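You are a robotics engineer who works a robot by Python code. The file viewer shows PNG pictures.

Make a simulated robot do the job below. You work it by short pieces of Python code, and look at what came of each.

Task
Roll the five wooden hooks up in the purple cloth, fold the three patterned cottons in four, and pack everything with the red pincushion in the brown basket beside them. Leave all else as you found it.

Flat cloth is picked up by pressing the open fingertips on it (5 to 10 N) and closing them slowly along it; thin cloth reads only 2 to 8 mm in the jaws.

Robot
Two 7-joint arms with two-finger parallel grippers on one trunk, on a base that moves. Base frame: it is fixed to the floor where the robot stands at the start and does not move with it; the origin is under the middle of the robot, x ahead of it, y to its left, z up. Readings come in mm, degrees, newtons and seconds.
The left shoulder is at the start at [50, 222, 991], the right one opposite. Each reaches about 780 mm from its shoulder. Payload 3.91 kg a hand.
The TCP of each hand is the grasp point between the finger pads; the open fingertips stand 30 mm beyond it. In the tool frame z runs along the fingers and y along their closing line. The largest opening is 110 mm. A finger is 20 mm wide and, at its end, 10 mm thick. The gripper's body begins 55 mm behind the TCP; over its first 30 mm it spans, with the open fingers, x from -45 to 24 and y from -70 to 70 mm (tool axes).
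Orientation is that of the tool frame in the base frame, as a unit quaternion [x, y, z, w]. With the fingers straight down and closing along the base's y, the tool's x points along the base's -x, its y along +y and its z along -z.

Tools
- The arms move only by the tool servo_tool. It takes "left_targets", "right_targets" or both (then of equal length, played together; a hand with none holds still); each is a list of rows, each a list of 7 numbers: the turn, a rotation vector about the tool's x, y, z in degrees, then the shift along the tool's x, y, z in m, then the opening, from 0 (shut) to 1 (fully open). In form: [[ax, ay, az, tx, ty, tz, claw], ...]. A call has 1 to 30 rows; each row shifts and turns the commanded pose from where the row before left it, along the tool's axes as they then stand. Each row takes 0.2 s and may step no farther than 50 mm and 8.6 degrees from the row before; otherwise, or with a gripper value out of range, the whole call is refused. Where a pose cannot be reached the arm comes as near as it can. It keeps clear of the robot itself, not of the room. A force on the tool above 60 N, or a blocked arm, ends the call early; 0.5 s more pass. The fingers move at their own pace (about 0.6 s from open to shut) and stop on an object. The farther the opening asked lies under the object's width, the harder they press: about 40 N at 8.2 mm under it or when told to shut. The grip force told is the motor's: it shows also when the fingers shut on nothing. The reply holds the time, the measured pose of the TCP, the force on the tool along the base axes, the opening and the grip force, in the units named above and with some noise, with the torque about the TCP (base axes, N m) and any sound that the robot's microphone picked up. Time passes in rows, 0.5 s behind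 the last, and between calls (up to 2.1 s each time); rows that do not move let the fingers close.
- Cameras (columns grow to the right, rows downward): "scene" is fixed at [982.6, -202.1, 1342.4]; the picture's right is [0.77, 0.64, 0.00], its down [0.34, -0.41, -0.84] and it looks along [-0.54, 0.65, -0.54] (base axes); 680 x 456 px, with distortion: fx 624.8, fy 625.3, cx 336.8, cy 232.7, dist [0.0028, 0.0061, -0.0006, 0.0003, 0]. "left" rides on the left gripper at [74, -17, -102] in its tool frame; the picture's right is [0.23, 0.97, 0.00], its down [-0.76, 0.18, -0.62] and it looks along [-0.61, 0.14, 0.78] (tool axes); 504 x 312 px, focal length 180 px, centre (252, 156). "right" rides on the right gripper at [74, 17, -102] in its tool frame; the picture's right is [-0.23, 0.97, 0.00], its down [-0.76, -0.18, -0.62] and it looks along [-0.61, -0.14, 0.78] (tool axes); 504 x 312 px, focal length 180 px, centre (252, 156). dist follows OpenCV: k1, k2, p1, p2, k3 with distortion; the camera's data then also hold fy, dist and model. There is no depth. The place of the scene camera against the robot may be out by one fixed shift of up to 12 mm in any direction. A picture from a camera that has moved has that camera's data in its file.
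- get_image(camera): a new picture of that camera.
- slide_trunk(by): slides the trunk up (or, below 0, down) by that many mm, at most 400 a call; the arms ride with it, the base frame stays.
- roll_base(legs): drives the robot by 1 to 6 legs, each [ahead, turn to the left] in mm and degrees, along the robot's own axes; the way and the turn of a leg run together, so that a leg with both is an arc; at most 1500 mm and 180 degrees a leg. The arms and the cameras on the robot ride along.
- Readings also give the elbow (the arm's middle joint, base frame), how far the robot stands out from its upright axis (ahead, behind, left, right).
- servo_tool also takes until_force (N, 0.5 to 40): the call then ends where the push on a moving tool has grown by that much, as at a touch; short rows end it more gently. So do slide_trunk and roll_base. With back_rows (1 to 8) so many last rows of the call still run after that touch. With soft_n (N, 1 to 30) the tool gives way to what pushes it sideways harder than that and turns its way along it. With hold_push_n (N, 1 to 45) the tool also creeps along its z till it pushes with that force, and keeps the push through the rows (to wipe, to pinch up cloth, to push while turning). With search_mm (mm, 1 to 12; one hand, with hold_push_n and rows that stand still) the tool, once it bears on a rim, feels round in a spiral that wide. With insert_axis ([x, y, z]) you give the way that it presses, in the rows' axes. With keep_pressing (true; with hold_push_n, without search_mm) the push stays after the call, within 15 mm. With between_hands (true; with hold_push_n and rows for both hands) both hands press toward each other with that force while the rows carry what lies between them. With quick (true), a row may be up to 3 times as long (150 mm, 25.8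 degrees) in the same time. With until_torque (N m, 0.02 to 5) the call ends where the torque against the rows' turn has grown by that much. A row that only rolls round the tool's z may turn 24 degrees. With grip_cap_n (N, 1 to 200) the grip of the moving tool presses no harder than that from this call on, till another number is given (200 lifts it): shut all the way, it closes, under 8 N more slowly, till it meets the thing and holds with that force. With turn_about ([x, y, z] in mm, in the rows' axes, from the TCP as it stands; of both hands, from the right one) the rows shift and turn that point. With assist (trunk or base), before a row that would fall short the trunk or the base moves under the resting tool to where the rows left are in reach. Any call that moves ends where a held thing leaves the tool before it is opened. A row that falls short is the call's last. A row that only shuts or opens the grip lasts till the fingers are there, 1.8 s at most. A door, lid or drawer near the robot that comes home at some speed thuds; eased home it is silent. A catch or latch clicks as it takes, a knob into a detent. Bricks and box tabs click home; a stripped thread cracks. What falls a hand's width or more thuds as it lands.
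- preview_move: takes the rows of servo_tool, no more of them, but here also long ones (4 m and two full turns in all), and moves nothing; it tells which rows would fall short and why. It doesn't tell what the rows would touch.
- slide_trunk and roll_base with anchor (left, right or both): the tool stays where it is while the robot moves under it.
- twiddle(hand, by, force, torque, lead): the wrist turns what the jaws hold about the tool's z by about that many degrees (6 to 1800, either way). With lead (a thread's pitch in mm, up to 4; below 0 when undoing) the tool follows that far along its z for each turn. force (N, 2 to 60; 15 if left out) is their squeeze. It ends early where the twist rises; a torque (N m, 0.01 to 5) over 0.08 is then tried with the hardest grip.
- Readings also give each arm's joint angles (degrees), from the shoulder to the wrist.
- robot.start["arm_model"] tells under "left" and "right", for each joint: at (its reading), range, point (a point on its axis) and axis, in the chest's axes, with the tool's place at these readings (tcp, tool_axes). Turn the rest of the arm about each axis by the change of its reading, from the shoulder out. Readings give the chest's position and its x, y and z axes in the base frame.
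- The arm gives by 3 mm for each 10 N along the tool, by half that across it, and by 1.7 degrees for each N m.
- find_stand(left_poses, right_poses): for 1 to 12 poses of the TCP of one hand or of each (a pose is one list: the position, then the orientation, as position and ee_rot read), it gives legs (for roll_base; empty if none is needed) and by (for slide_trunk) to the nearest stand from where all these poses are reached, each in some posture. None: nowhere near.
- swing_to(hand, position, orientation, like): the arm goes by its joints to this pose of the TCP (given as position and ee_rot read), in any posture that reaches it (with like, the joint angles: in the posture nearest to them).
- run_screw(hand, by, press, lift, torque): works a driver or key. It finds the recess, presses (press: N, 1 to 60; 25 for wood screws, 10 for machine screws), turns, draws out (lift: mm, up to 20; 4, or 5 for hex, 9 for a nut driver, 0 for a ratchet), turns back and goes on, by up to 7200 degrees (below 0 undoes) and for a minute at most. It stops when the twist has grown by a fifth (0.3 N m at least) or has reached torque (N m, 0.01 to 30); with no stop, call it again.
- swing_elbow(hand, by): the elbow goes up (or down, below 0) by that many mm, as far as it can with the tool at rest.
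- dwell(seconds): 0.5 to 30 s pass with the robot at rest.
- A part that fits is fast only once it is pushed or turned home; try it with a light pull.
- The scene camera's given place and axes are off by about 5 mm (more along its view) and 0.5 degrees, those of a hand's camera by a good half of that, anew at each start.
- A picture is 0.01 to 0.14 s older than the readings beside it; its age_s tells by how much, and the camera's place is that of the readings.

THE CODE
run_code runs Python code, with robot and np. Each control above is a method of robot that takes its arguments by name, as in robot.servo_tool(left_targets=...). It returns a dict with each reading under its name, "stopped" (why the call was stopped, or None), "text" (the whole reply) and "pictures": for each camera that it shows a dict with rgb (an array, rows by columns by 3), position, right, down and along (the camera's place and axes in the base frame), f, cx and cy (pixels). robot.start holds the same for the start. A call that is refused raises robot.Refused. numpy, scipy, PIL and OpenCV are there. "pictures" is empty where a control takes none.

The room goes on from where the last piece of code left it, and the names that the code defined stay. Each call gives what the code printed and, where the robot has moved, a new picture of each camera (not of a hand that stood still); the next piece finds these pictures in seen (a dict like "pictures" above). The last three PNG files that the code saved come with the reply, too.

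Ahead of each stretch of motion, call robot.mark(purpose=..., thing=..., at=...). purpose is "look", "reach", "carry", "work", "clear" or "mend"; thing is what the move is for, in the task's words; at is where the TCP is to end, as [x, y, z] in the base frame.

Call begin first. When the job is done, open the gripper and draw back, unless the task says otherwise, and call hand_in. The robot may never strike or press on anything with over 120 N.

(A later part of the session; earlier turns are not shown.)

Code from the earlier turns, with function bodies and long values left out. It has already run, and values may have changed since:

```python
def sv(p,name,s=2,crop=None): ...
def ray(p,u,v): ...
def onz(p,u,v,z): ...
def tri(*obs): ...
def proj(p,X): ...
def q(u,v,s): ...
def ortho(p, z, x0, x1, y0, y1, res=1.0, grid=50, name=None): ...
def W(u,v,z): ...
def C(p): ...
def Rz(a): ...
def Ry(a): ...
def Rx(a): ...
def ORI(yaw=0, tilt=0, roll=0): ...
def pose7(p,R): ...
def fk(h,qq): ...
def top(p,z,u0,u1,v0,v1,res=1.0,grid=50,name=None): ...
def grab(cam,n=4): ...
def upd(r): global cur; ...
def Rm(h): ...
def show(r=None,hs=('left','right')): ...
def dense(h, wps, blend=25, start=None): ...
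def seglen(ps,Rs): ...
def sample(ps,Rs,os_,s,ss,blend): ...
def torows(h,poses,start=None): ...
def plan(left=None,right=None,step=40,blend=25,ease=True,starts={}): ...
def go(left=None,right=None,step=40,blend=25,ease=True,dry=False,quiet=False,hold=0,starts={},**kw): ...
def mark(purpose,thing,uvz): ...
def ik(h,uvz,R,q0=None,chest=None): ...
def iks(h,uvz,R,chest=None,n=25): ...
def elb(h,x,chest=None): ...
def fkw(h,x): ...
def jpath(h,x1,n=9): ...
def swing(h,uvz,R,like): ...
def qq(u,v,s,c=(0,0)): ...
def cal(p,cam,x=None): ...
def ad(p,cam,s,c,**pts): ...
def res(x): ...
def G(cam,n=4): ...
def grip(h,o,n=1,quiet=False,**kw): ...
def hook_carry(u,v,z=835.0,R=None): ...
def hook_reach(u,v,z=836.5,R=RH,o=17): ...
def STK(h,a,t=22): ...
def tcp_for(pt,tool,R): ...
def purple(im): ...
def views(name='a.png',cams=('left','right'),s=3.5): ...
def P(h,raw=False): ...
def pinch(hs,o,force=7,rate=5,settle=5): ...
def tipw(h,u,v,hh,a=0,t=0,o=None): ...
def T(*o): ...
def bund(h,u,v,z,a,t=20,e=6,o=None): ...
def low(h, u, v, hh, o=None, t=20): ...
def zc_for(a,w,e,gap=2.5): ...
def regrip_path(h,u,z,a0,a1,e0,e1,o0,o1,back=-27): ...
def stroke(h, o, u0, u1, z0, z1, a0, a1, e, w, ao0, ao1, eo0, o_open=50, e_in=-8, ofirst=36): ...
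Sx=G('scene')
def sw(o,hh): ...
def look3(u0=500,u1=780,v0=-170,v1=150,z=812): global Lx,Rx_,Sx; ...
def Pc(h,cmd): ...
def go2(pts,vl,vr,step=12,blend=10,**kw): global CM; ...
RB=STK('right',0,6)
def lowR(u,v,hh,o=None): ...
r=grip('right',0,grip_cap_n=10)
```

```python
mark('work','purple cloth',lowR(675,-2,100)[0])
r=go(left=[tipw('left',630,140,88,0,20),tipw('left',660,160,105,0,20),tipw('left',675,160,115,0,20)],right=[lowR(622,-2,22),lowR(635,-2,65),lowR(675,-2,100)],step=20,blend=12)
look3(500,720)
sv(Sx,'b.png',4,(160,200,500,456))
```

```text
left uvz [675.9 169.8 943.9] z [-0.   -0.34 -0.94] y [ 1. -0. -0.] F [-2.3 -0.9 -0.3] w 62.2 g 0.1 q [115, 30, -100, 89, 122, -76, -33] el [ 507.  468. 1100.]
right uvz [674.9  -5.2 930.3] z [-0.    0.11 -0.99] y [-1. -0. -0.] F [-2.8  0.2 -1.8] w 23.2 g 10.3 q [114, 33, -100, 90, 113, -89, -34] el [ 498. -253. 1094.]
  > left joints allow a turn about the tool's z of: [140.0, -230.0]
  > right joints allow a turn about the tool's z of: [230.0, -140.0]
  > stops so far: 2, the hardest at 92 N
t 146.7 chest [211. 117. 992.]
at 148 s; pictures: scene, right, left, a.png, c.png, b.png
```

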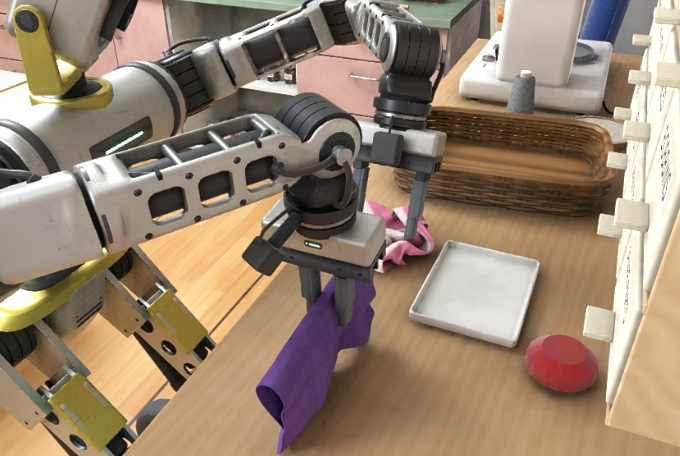

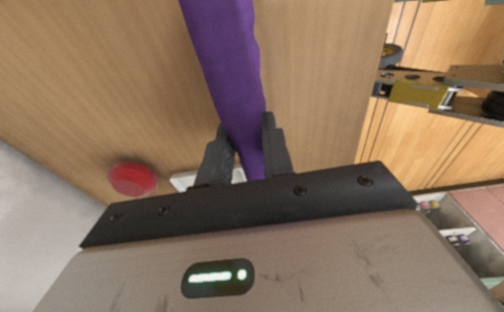

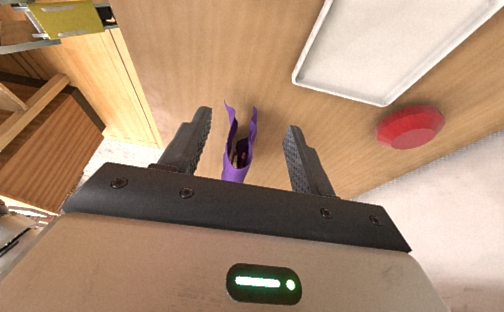

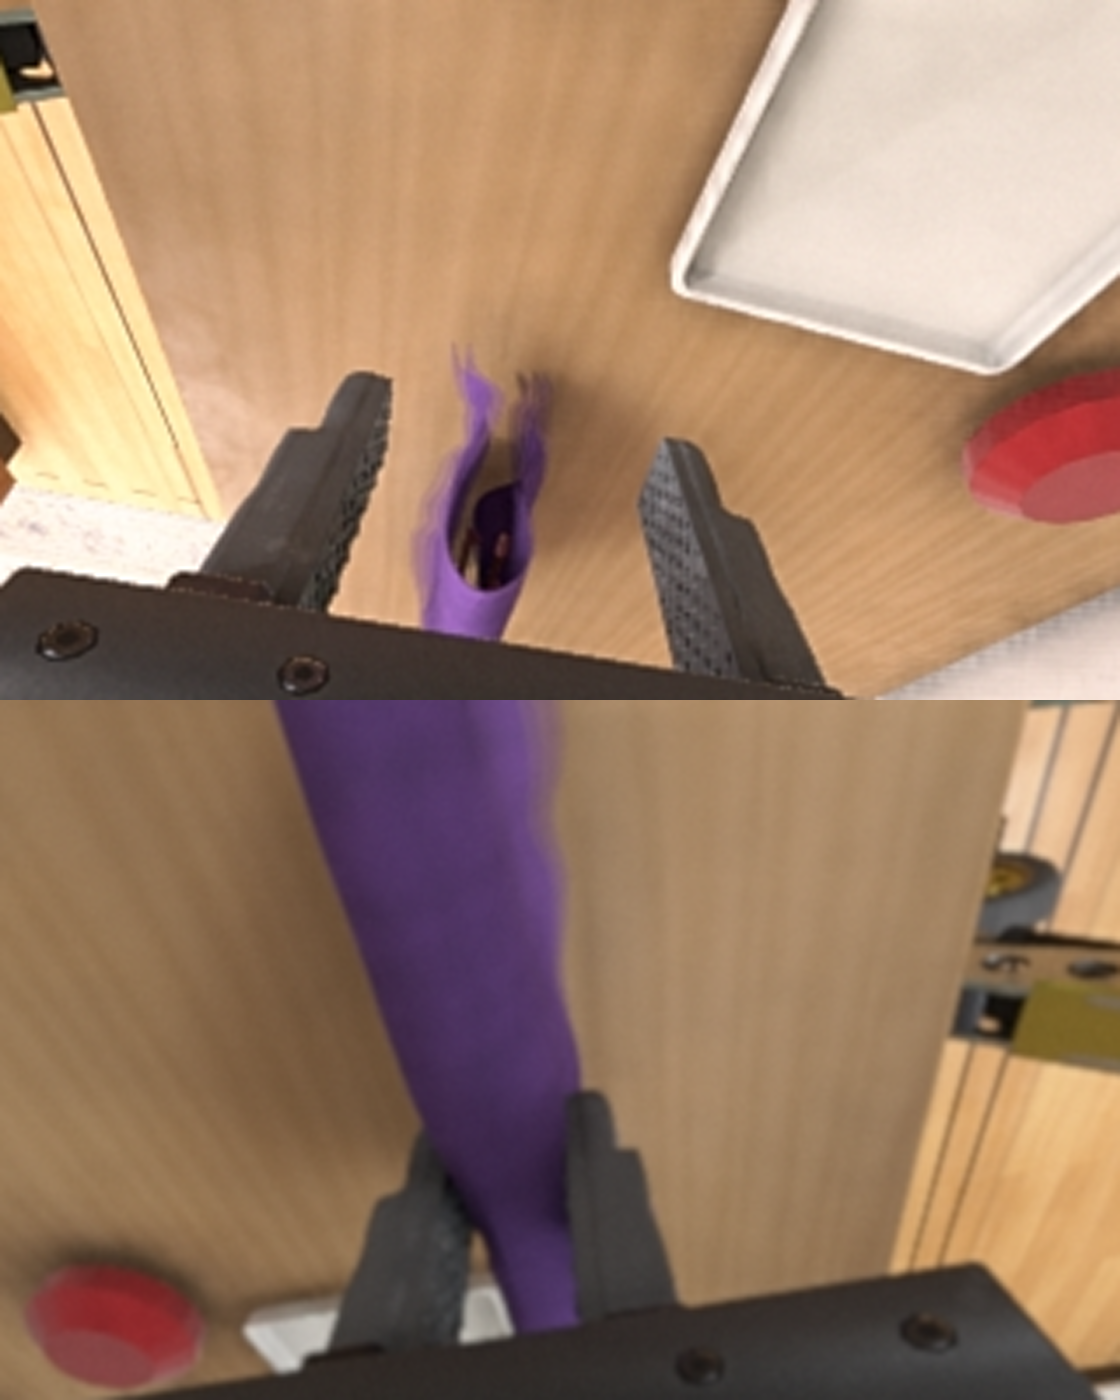

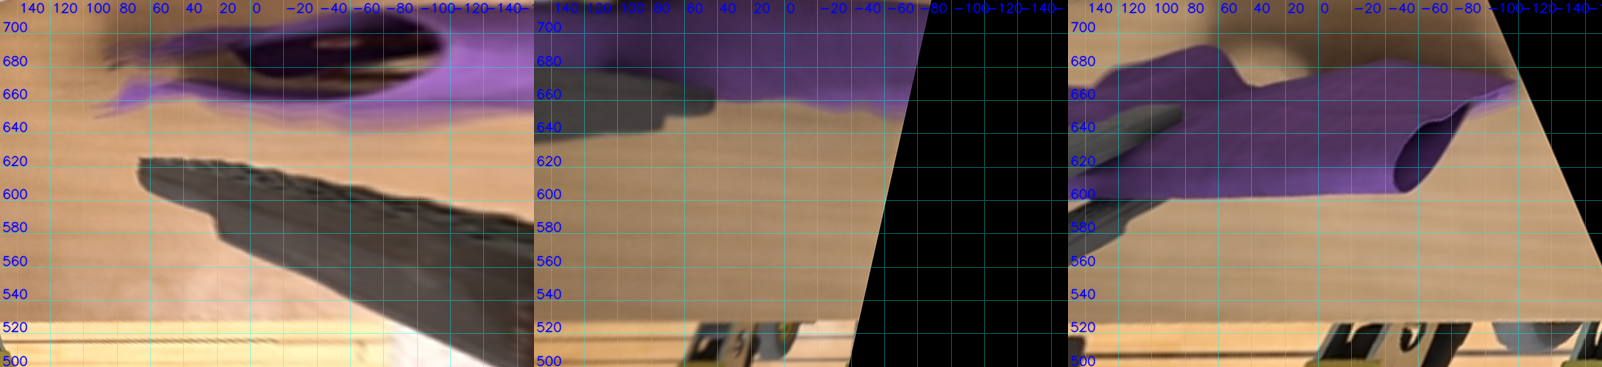

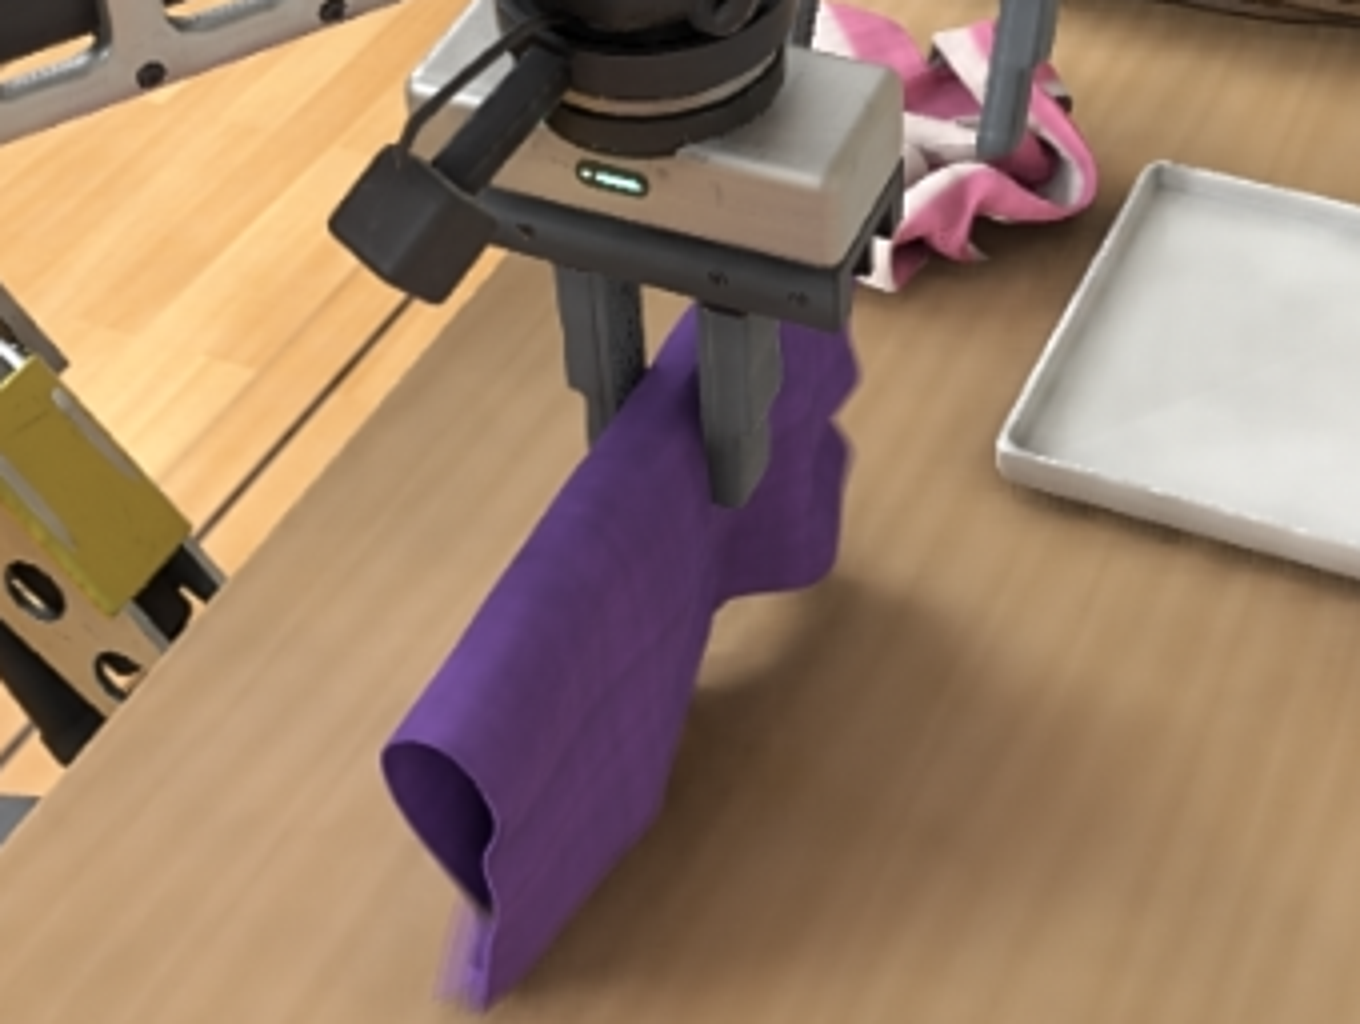

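```python
Sx=G('scene',1);Lx=G('left',1)
sv(Sx,'a.png',6,(230,260,400,456));sv(Lx,'b.png',10,(205,85,285,190))
for uv in ((281,451),(325,400),(339,349),(368,344)):
    o,d=ray(Sx,*uv);print(uv,[(C(o+d*(u-C(o)[0])/C(d)[0])).round(0) for u in (675,687)])
```

```text
(281, 451) [array([ 675., -124.,  822.]), array([ 687., -144.,  851.])]
(325, 400) [array([675., -18., 788.]), array([687., -44., 819.])]
(339, 349) [array([675.,  22., 832.]), array([687.,  -6., 861.])]
(368, 344) [array([675., 122., 756.]), array([687.,  88., 789.])]
at 149 s; pictures: a.png, b.png
```

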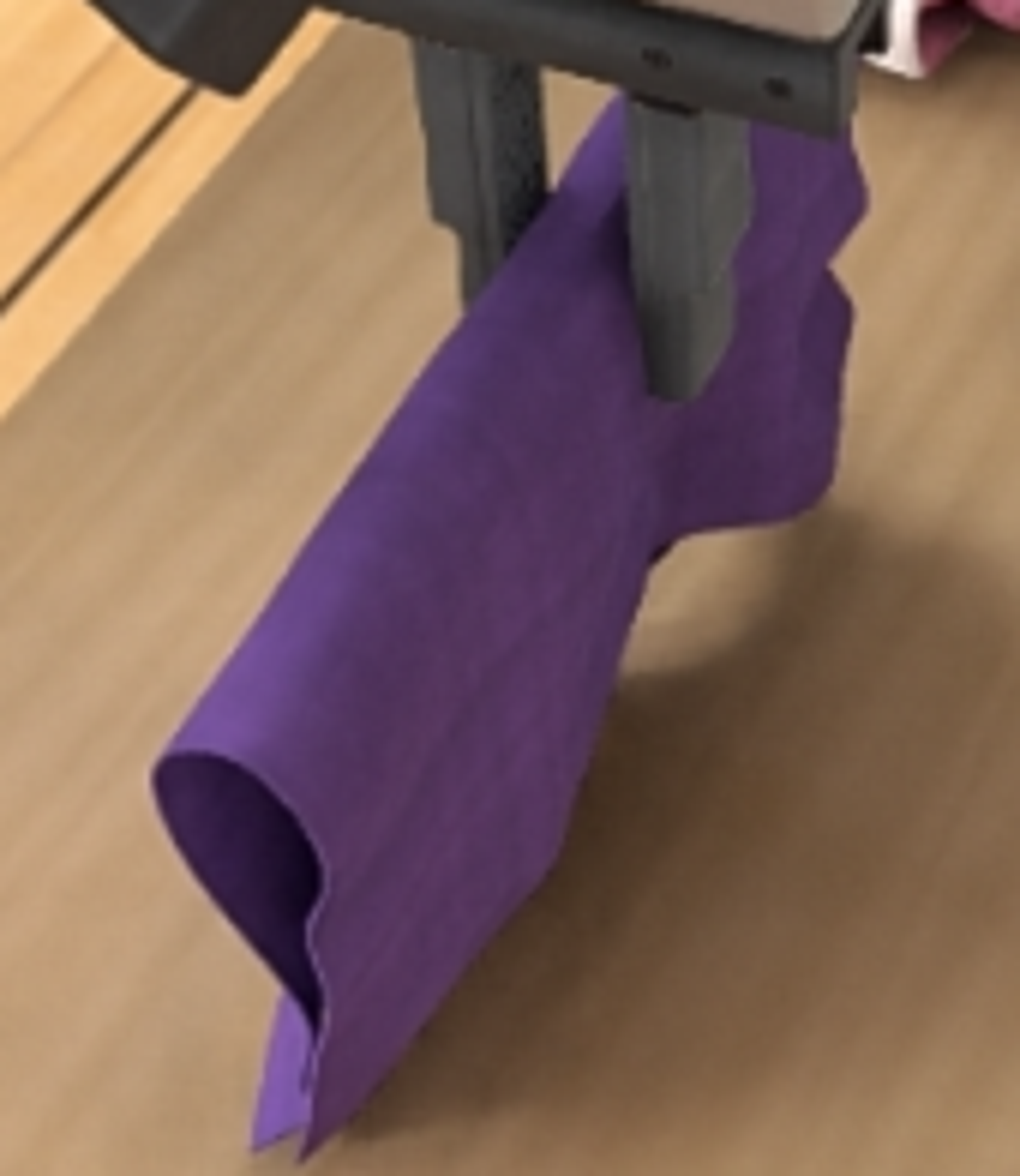

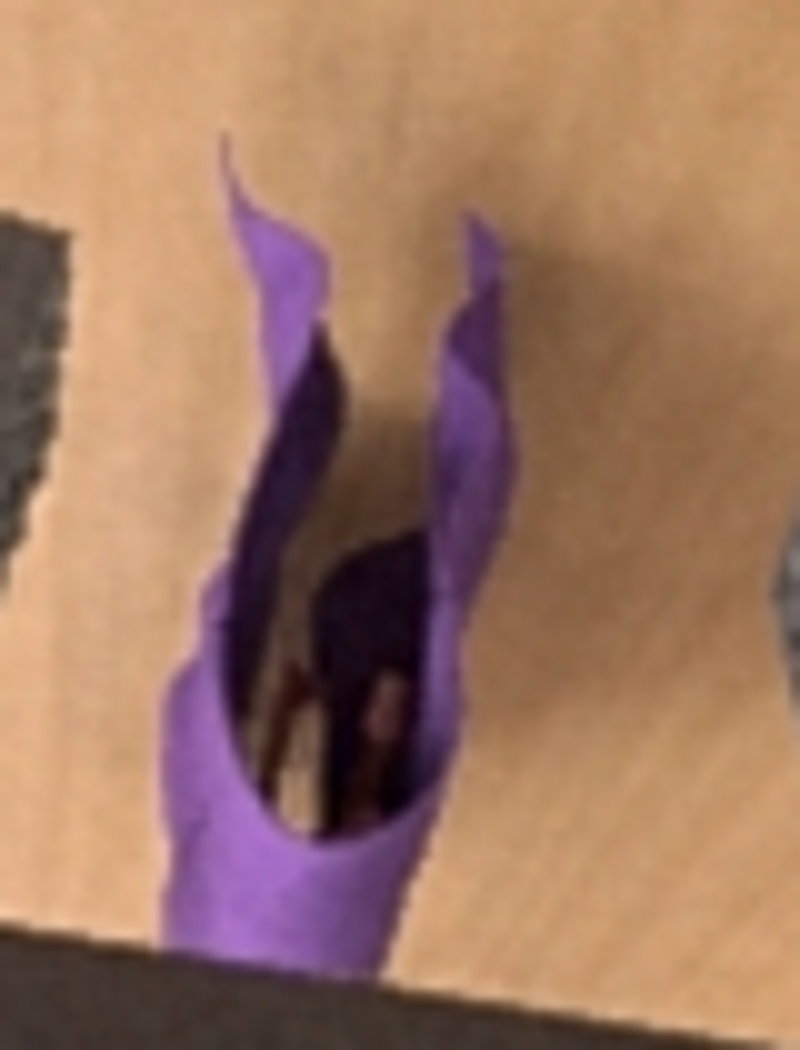

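```python
mark('mend','purple cloth',lowR(752,-2,6)[0])
r=go(right=[lowR(678,-2,76),lowR(700,-2,48),lowR(728,-2,24),lowR(750,-2,12)],step=14,blend=10,quiet=True)
assert not r['stopped']
r=go(right=[lowR(753,-2,5.5)],step=4,ease=False,until_force=6)
look3(560,800)
```

```text
right uvz [753.5  -5.2 836.7] z [-0.    0.11 -0.99] y [-1.    0.01  0.  ] F [-2.5 -0.7  1.6] w 23.2 g 11.3 q [102, 24, -105, 71, 108, -81, -46] el [ 534. -211. 1046.]
  > right joints allow a turn about the tool's z of: [230.0, -120.0]
  > stops so far: 2, the hardest at 92 N
t 151.6 chest [211. 117. 992.]
at 152 s; pictures: scene, right, a.png, b.png, c.png
```

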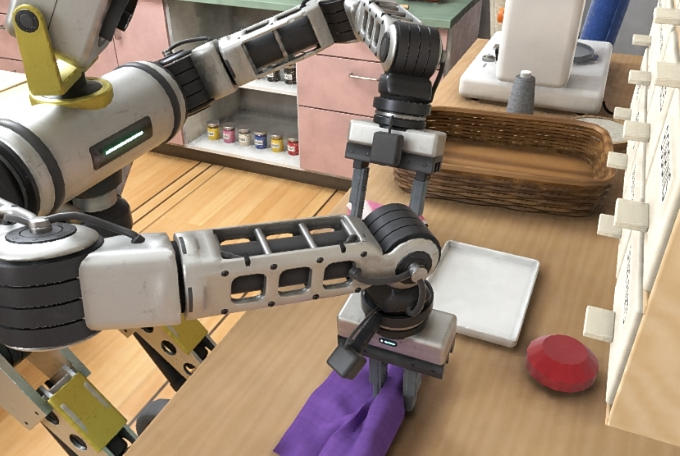

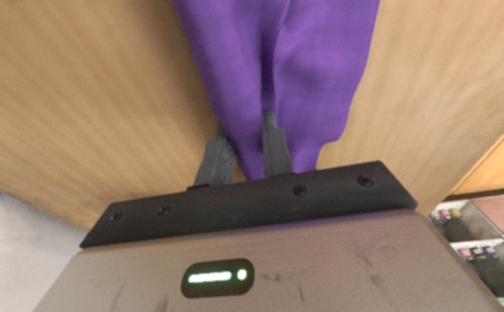

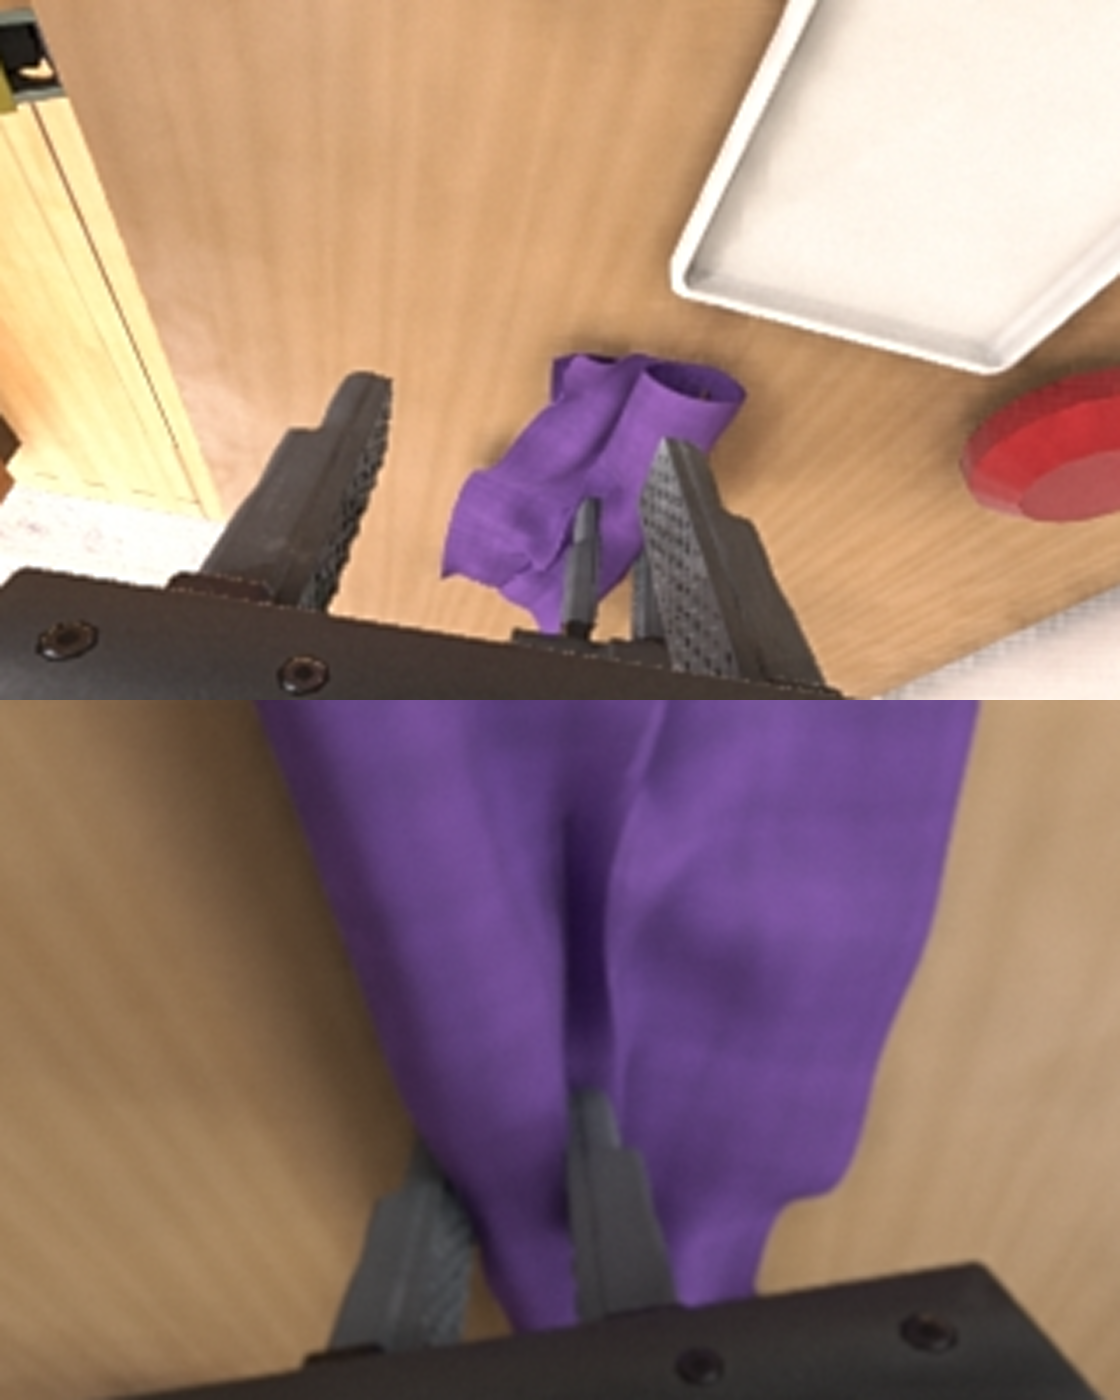

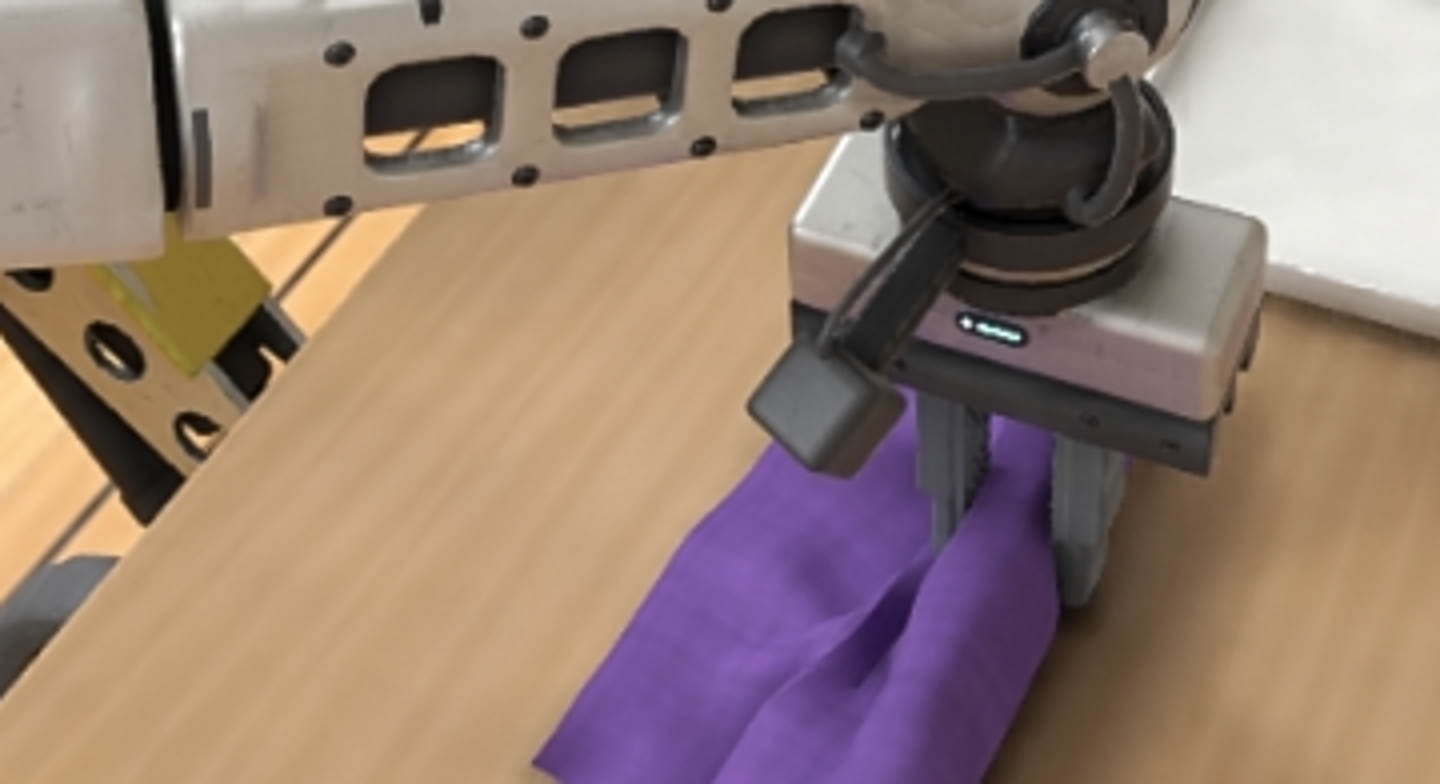

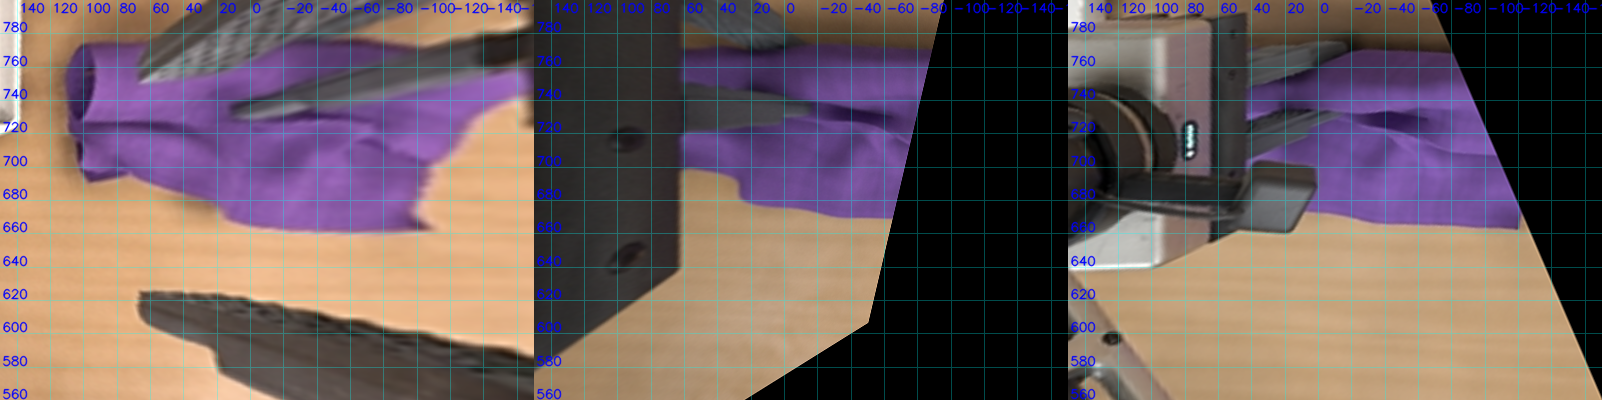

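```python
mark('mend','purple cloth',tipw('right',680,-125,75,0,20)[0])
grip('right',38,grip_cap_n=200,quiet=True)
r=go(right=[lowR(753,-2,55,44),tipw('right',720,-70,72,0,15,50),tipw('right',690,-135,75,0,20,60)],left=[tipw('left',680,140,105,0,20),tipw('left',685,110,85,0,20),tipw('left',690,95,75,0,20,60)],step=35,blend=15)
look3(620,820)
```

```text
left uvz [690.1 105.5 903.4] z [-0.   -0.34 -0.94] y [ 1. -0. -0.] F [-0.9 -0.6 -0.5] w 62.2 g 0.0 q [111, 18, -103, 82, 120, -70, -31] el [ 533.  413. 1090.]
right uvz [ 689.5 -146.2  903.3] z [ 0.    0.35 -0.94] y [-1.  0. -0.] F [-1.7  1.1 -0.9] w 61.0 g 0.0 q [106, 56, -97, 88, 116, -87, -58] el [ 435. -342. 1042.]
  > left joints allow a turn about the tool's z of: [140.0, -220.0]
  > right joints allow a turn about the tool's z of: [240.0, -110.0]
  > stops so far: 2, the hardest at 92 N
t 155.0 chest [211. 117. 992.]
at 155 s; pictures: scene, right, left, a.png, b.png, c.png
```

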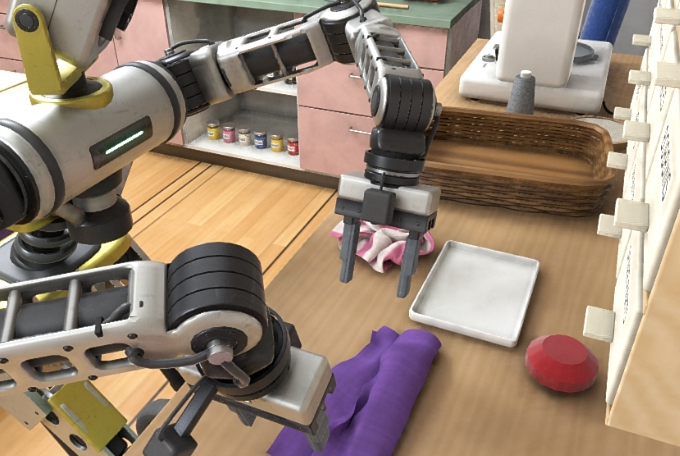

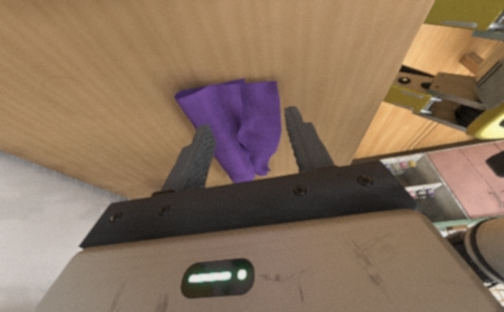

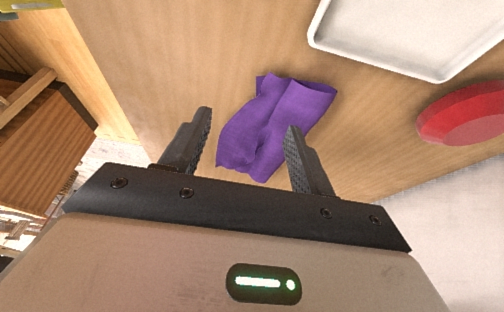

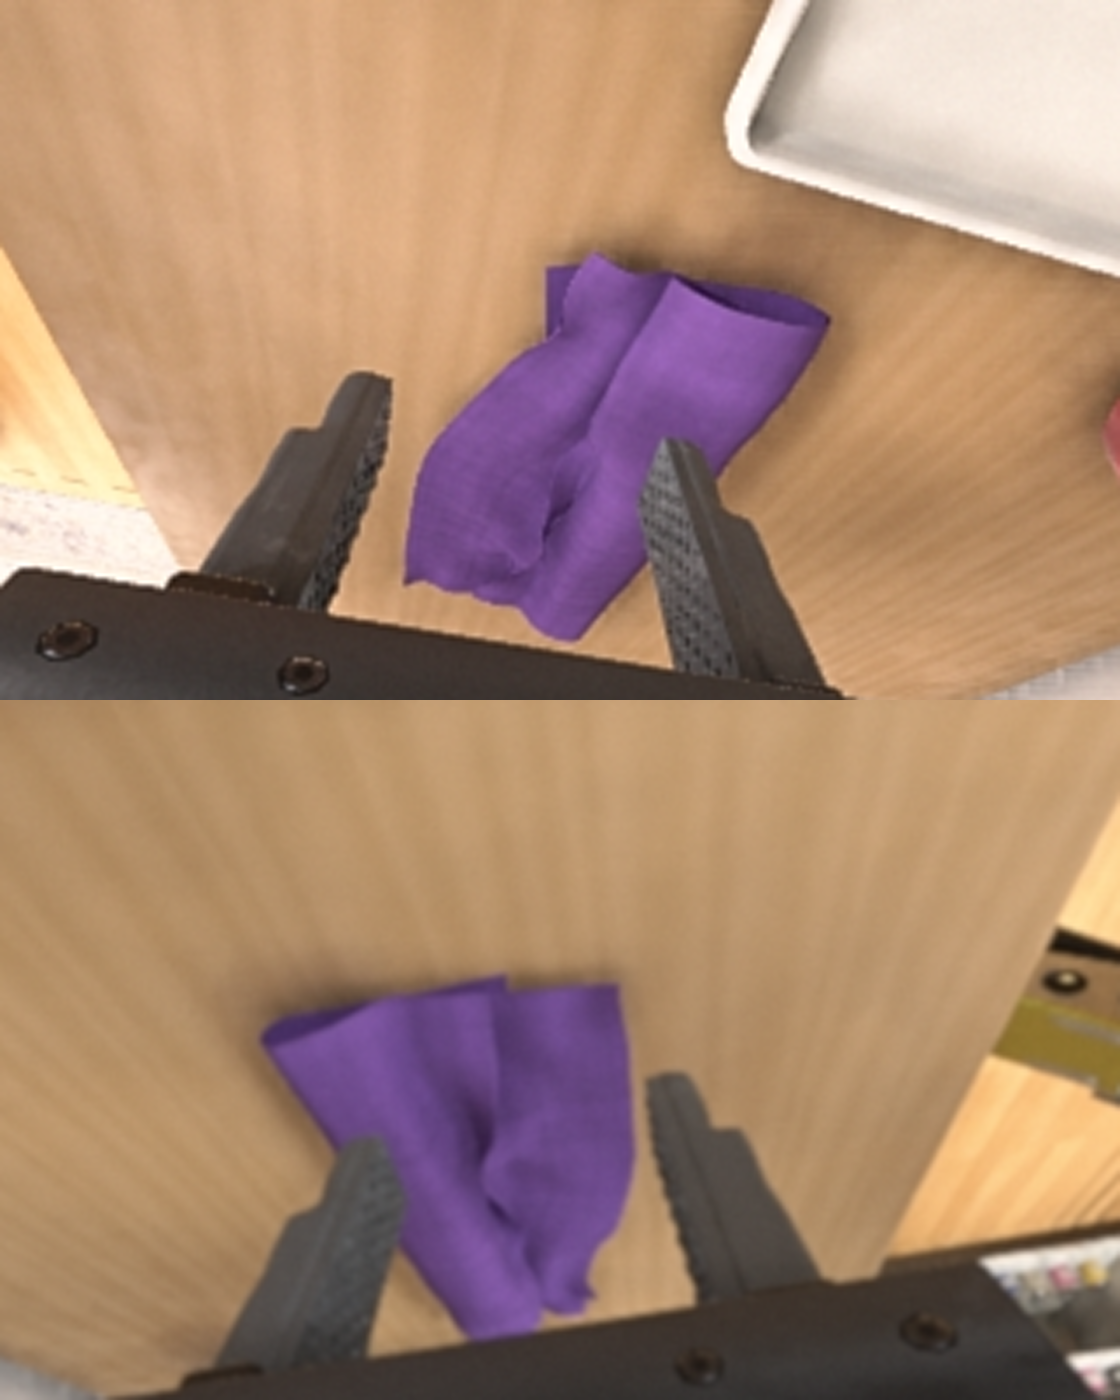

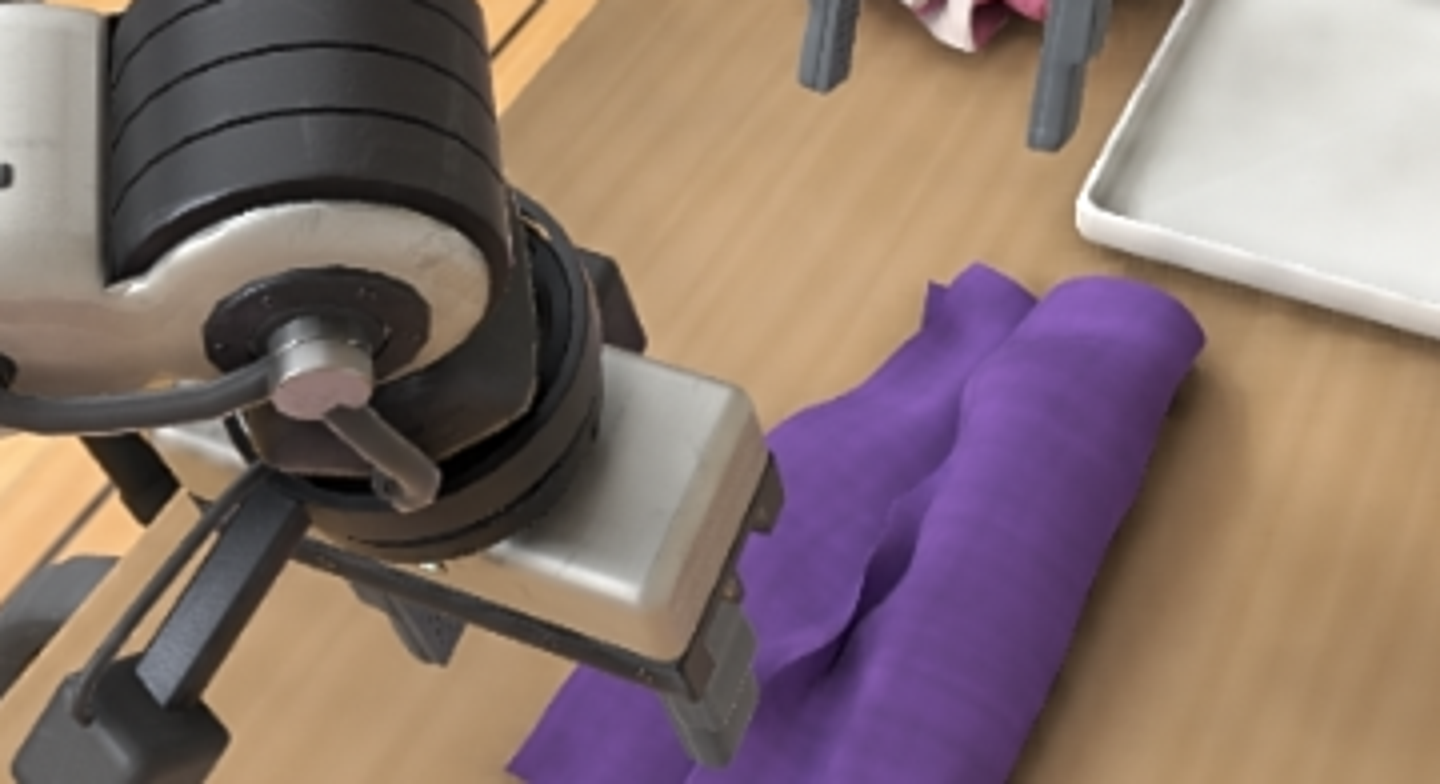

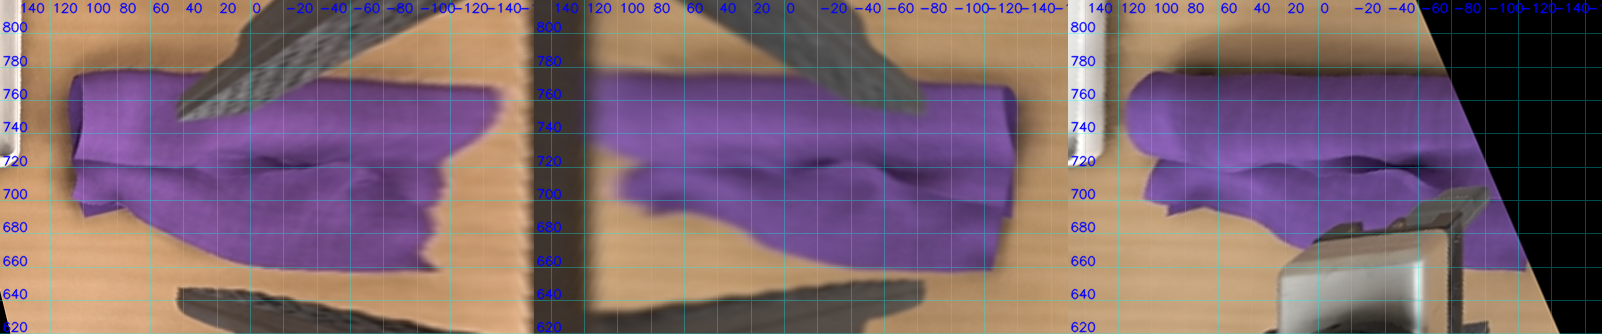

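```python
mark('mend','purple cloth',tipw('left',680,25,0,0,4)[0])
r=go(left=[tipw('left',684,40,50,0,8,0),tipw('left',681,27,30,0,4,0),tipw('left',681,27,18,0,4,0)],right=[tipw('right',675,-98,50,0,8,0),tipw('right',673,-88,30,0,4,0),tipw('right',673,-88,18,0,4,0)],step=22,blend=10)
assert not r['stopped'] and r['left_grip_width']<2 and r['right_grip_width']<2
r=go(left=[tipw('left',681,27,4,0,4)],right=[tipw('right',673,-88,4,0,4)],step=7,ease=False,until_force=6,quiet=True)
r=upd(robot.servo_tool(left_targets=[[0]*7]*4,right_targets=[[0]*7]*4,hold_push_n=5));show()
def slide_rows(h,d,n,o=0):
    t=Rm(h).T@W(*d)/1000/n;return [[0,0,0,*map(float,t),o/110]]*n
r=upd(robot.servo_tool(left_targets=slide_rows('left',(-85,4,0),9),right_targets=slide_rows('right',(-75,0,0),9),hold_push_n=5));show()
look3(540,820)
```

```text
left uvz [680.7  29.2 848.7] z [ 0.   -0.06 -1.  ] y [1. 0. 0.] F [-0.7 -0.1  1.2] w 0.0 g 30.7 q [108, -5, -109, 65, 117, -77, -25] el [ 543.  291. 1079.]
right uvz [672.9 -89.5 848.8] z [-0.    0.07 -1.  ] y [-1.  0.  0.] F [-1.5 -0.8  0.4] w 0.0 g 30.9 q [107, 46, -104, 98, 104, -84, -41] el [ 472. -307. 1051.]
  > left joints allow a turn about the tool's z of: [150.0, -210.0]
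  > right joints allow a turn about the tool's z of: [220.0, -130.0]
  > stops so far: 2, the hardest at 92 N
t 156.7 chest [211. 117. 992.]
left uvz [681.   28.6 832.4] z [ 0.   -0.07 -1.  ] y [ 1.   -0.    0.01] F [-2.1 -0.5  6.4] w 0.0 g 31.1 q [107, -5, -110, 66, 116, -75, -25] el [ 546.  292. 1070.]
right uvz [673.  -89.8 831.6] z [ 0.01  0.07 -1.  ] y [-1.   -0.01 -0.01] F [-2.1 -2.   6. ] w 0.0 g 31.1 q [105, 47, -105, 98, 102, -82, -41] el [ 472. -310. 1043.]
  > left joints allow a turn about the tool's z of: [150.0, -210.0]
  > right joints allow a turn about the tool's z of: [220.0, -130.0]
  > stops so far: 2, the hardest at 92 N
t 158.7 chest [210. 117. 992.]
left uvz [597.   32.6 832.3] z [ 0.01 -0.07 -1.  ] y [ 1.   -0.    0.01] F [-0.  -1.8  5.4] w 0.0 g 30.5 q [111, 0, -108, 89, 113, -70, -8] el [ 541.  320. 1093.]
right uvz [599.4 -88.6 831.7] z [ 0.01  0.07 -1.  ] y [-1.   -0.01 -0.01] F [-0.1 -1.   4.2] w 0.0 g 30.9 q [106, 56, -104, 117, 100, -82, -31] el [ 437. -341. 1039.]
  > left joints allow a turn about the tool's z of: [160.0, -210.0]
  > right joints allow a turn about the tool's z of: [200.0, -140.0]
  > stops so far: 2, the hardest at 92 N
t 161.0 chest [211. 117. 992.]
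at 161 s; pictures: scene, right, left, a.png, b.png, c.png
```

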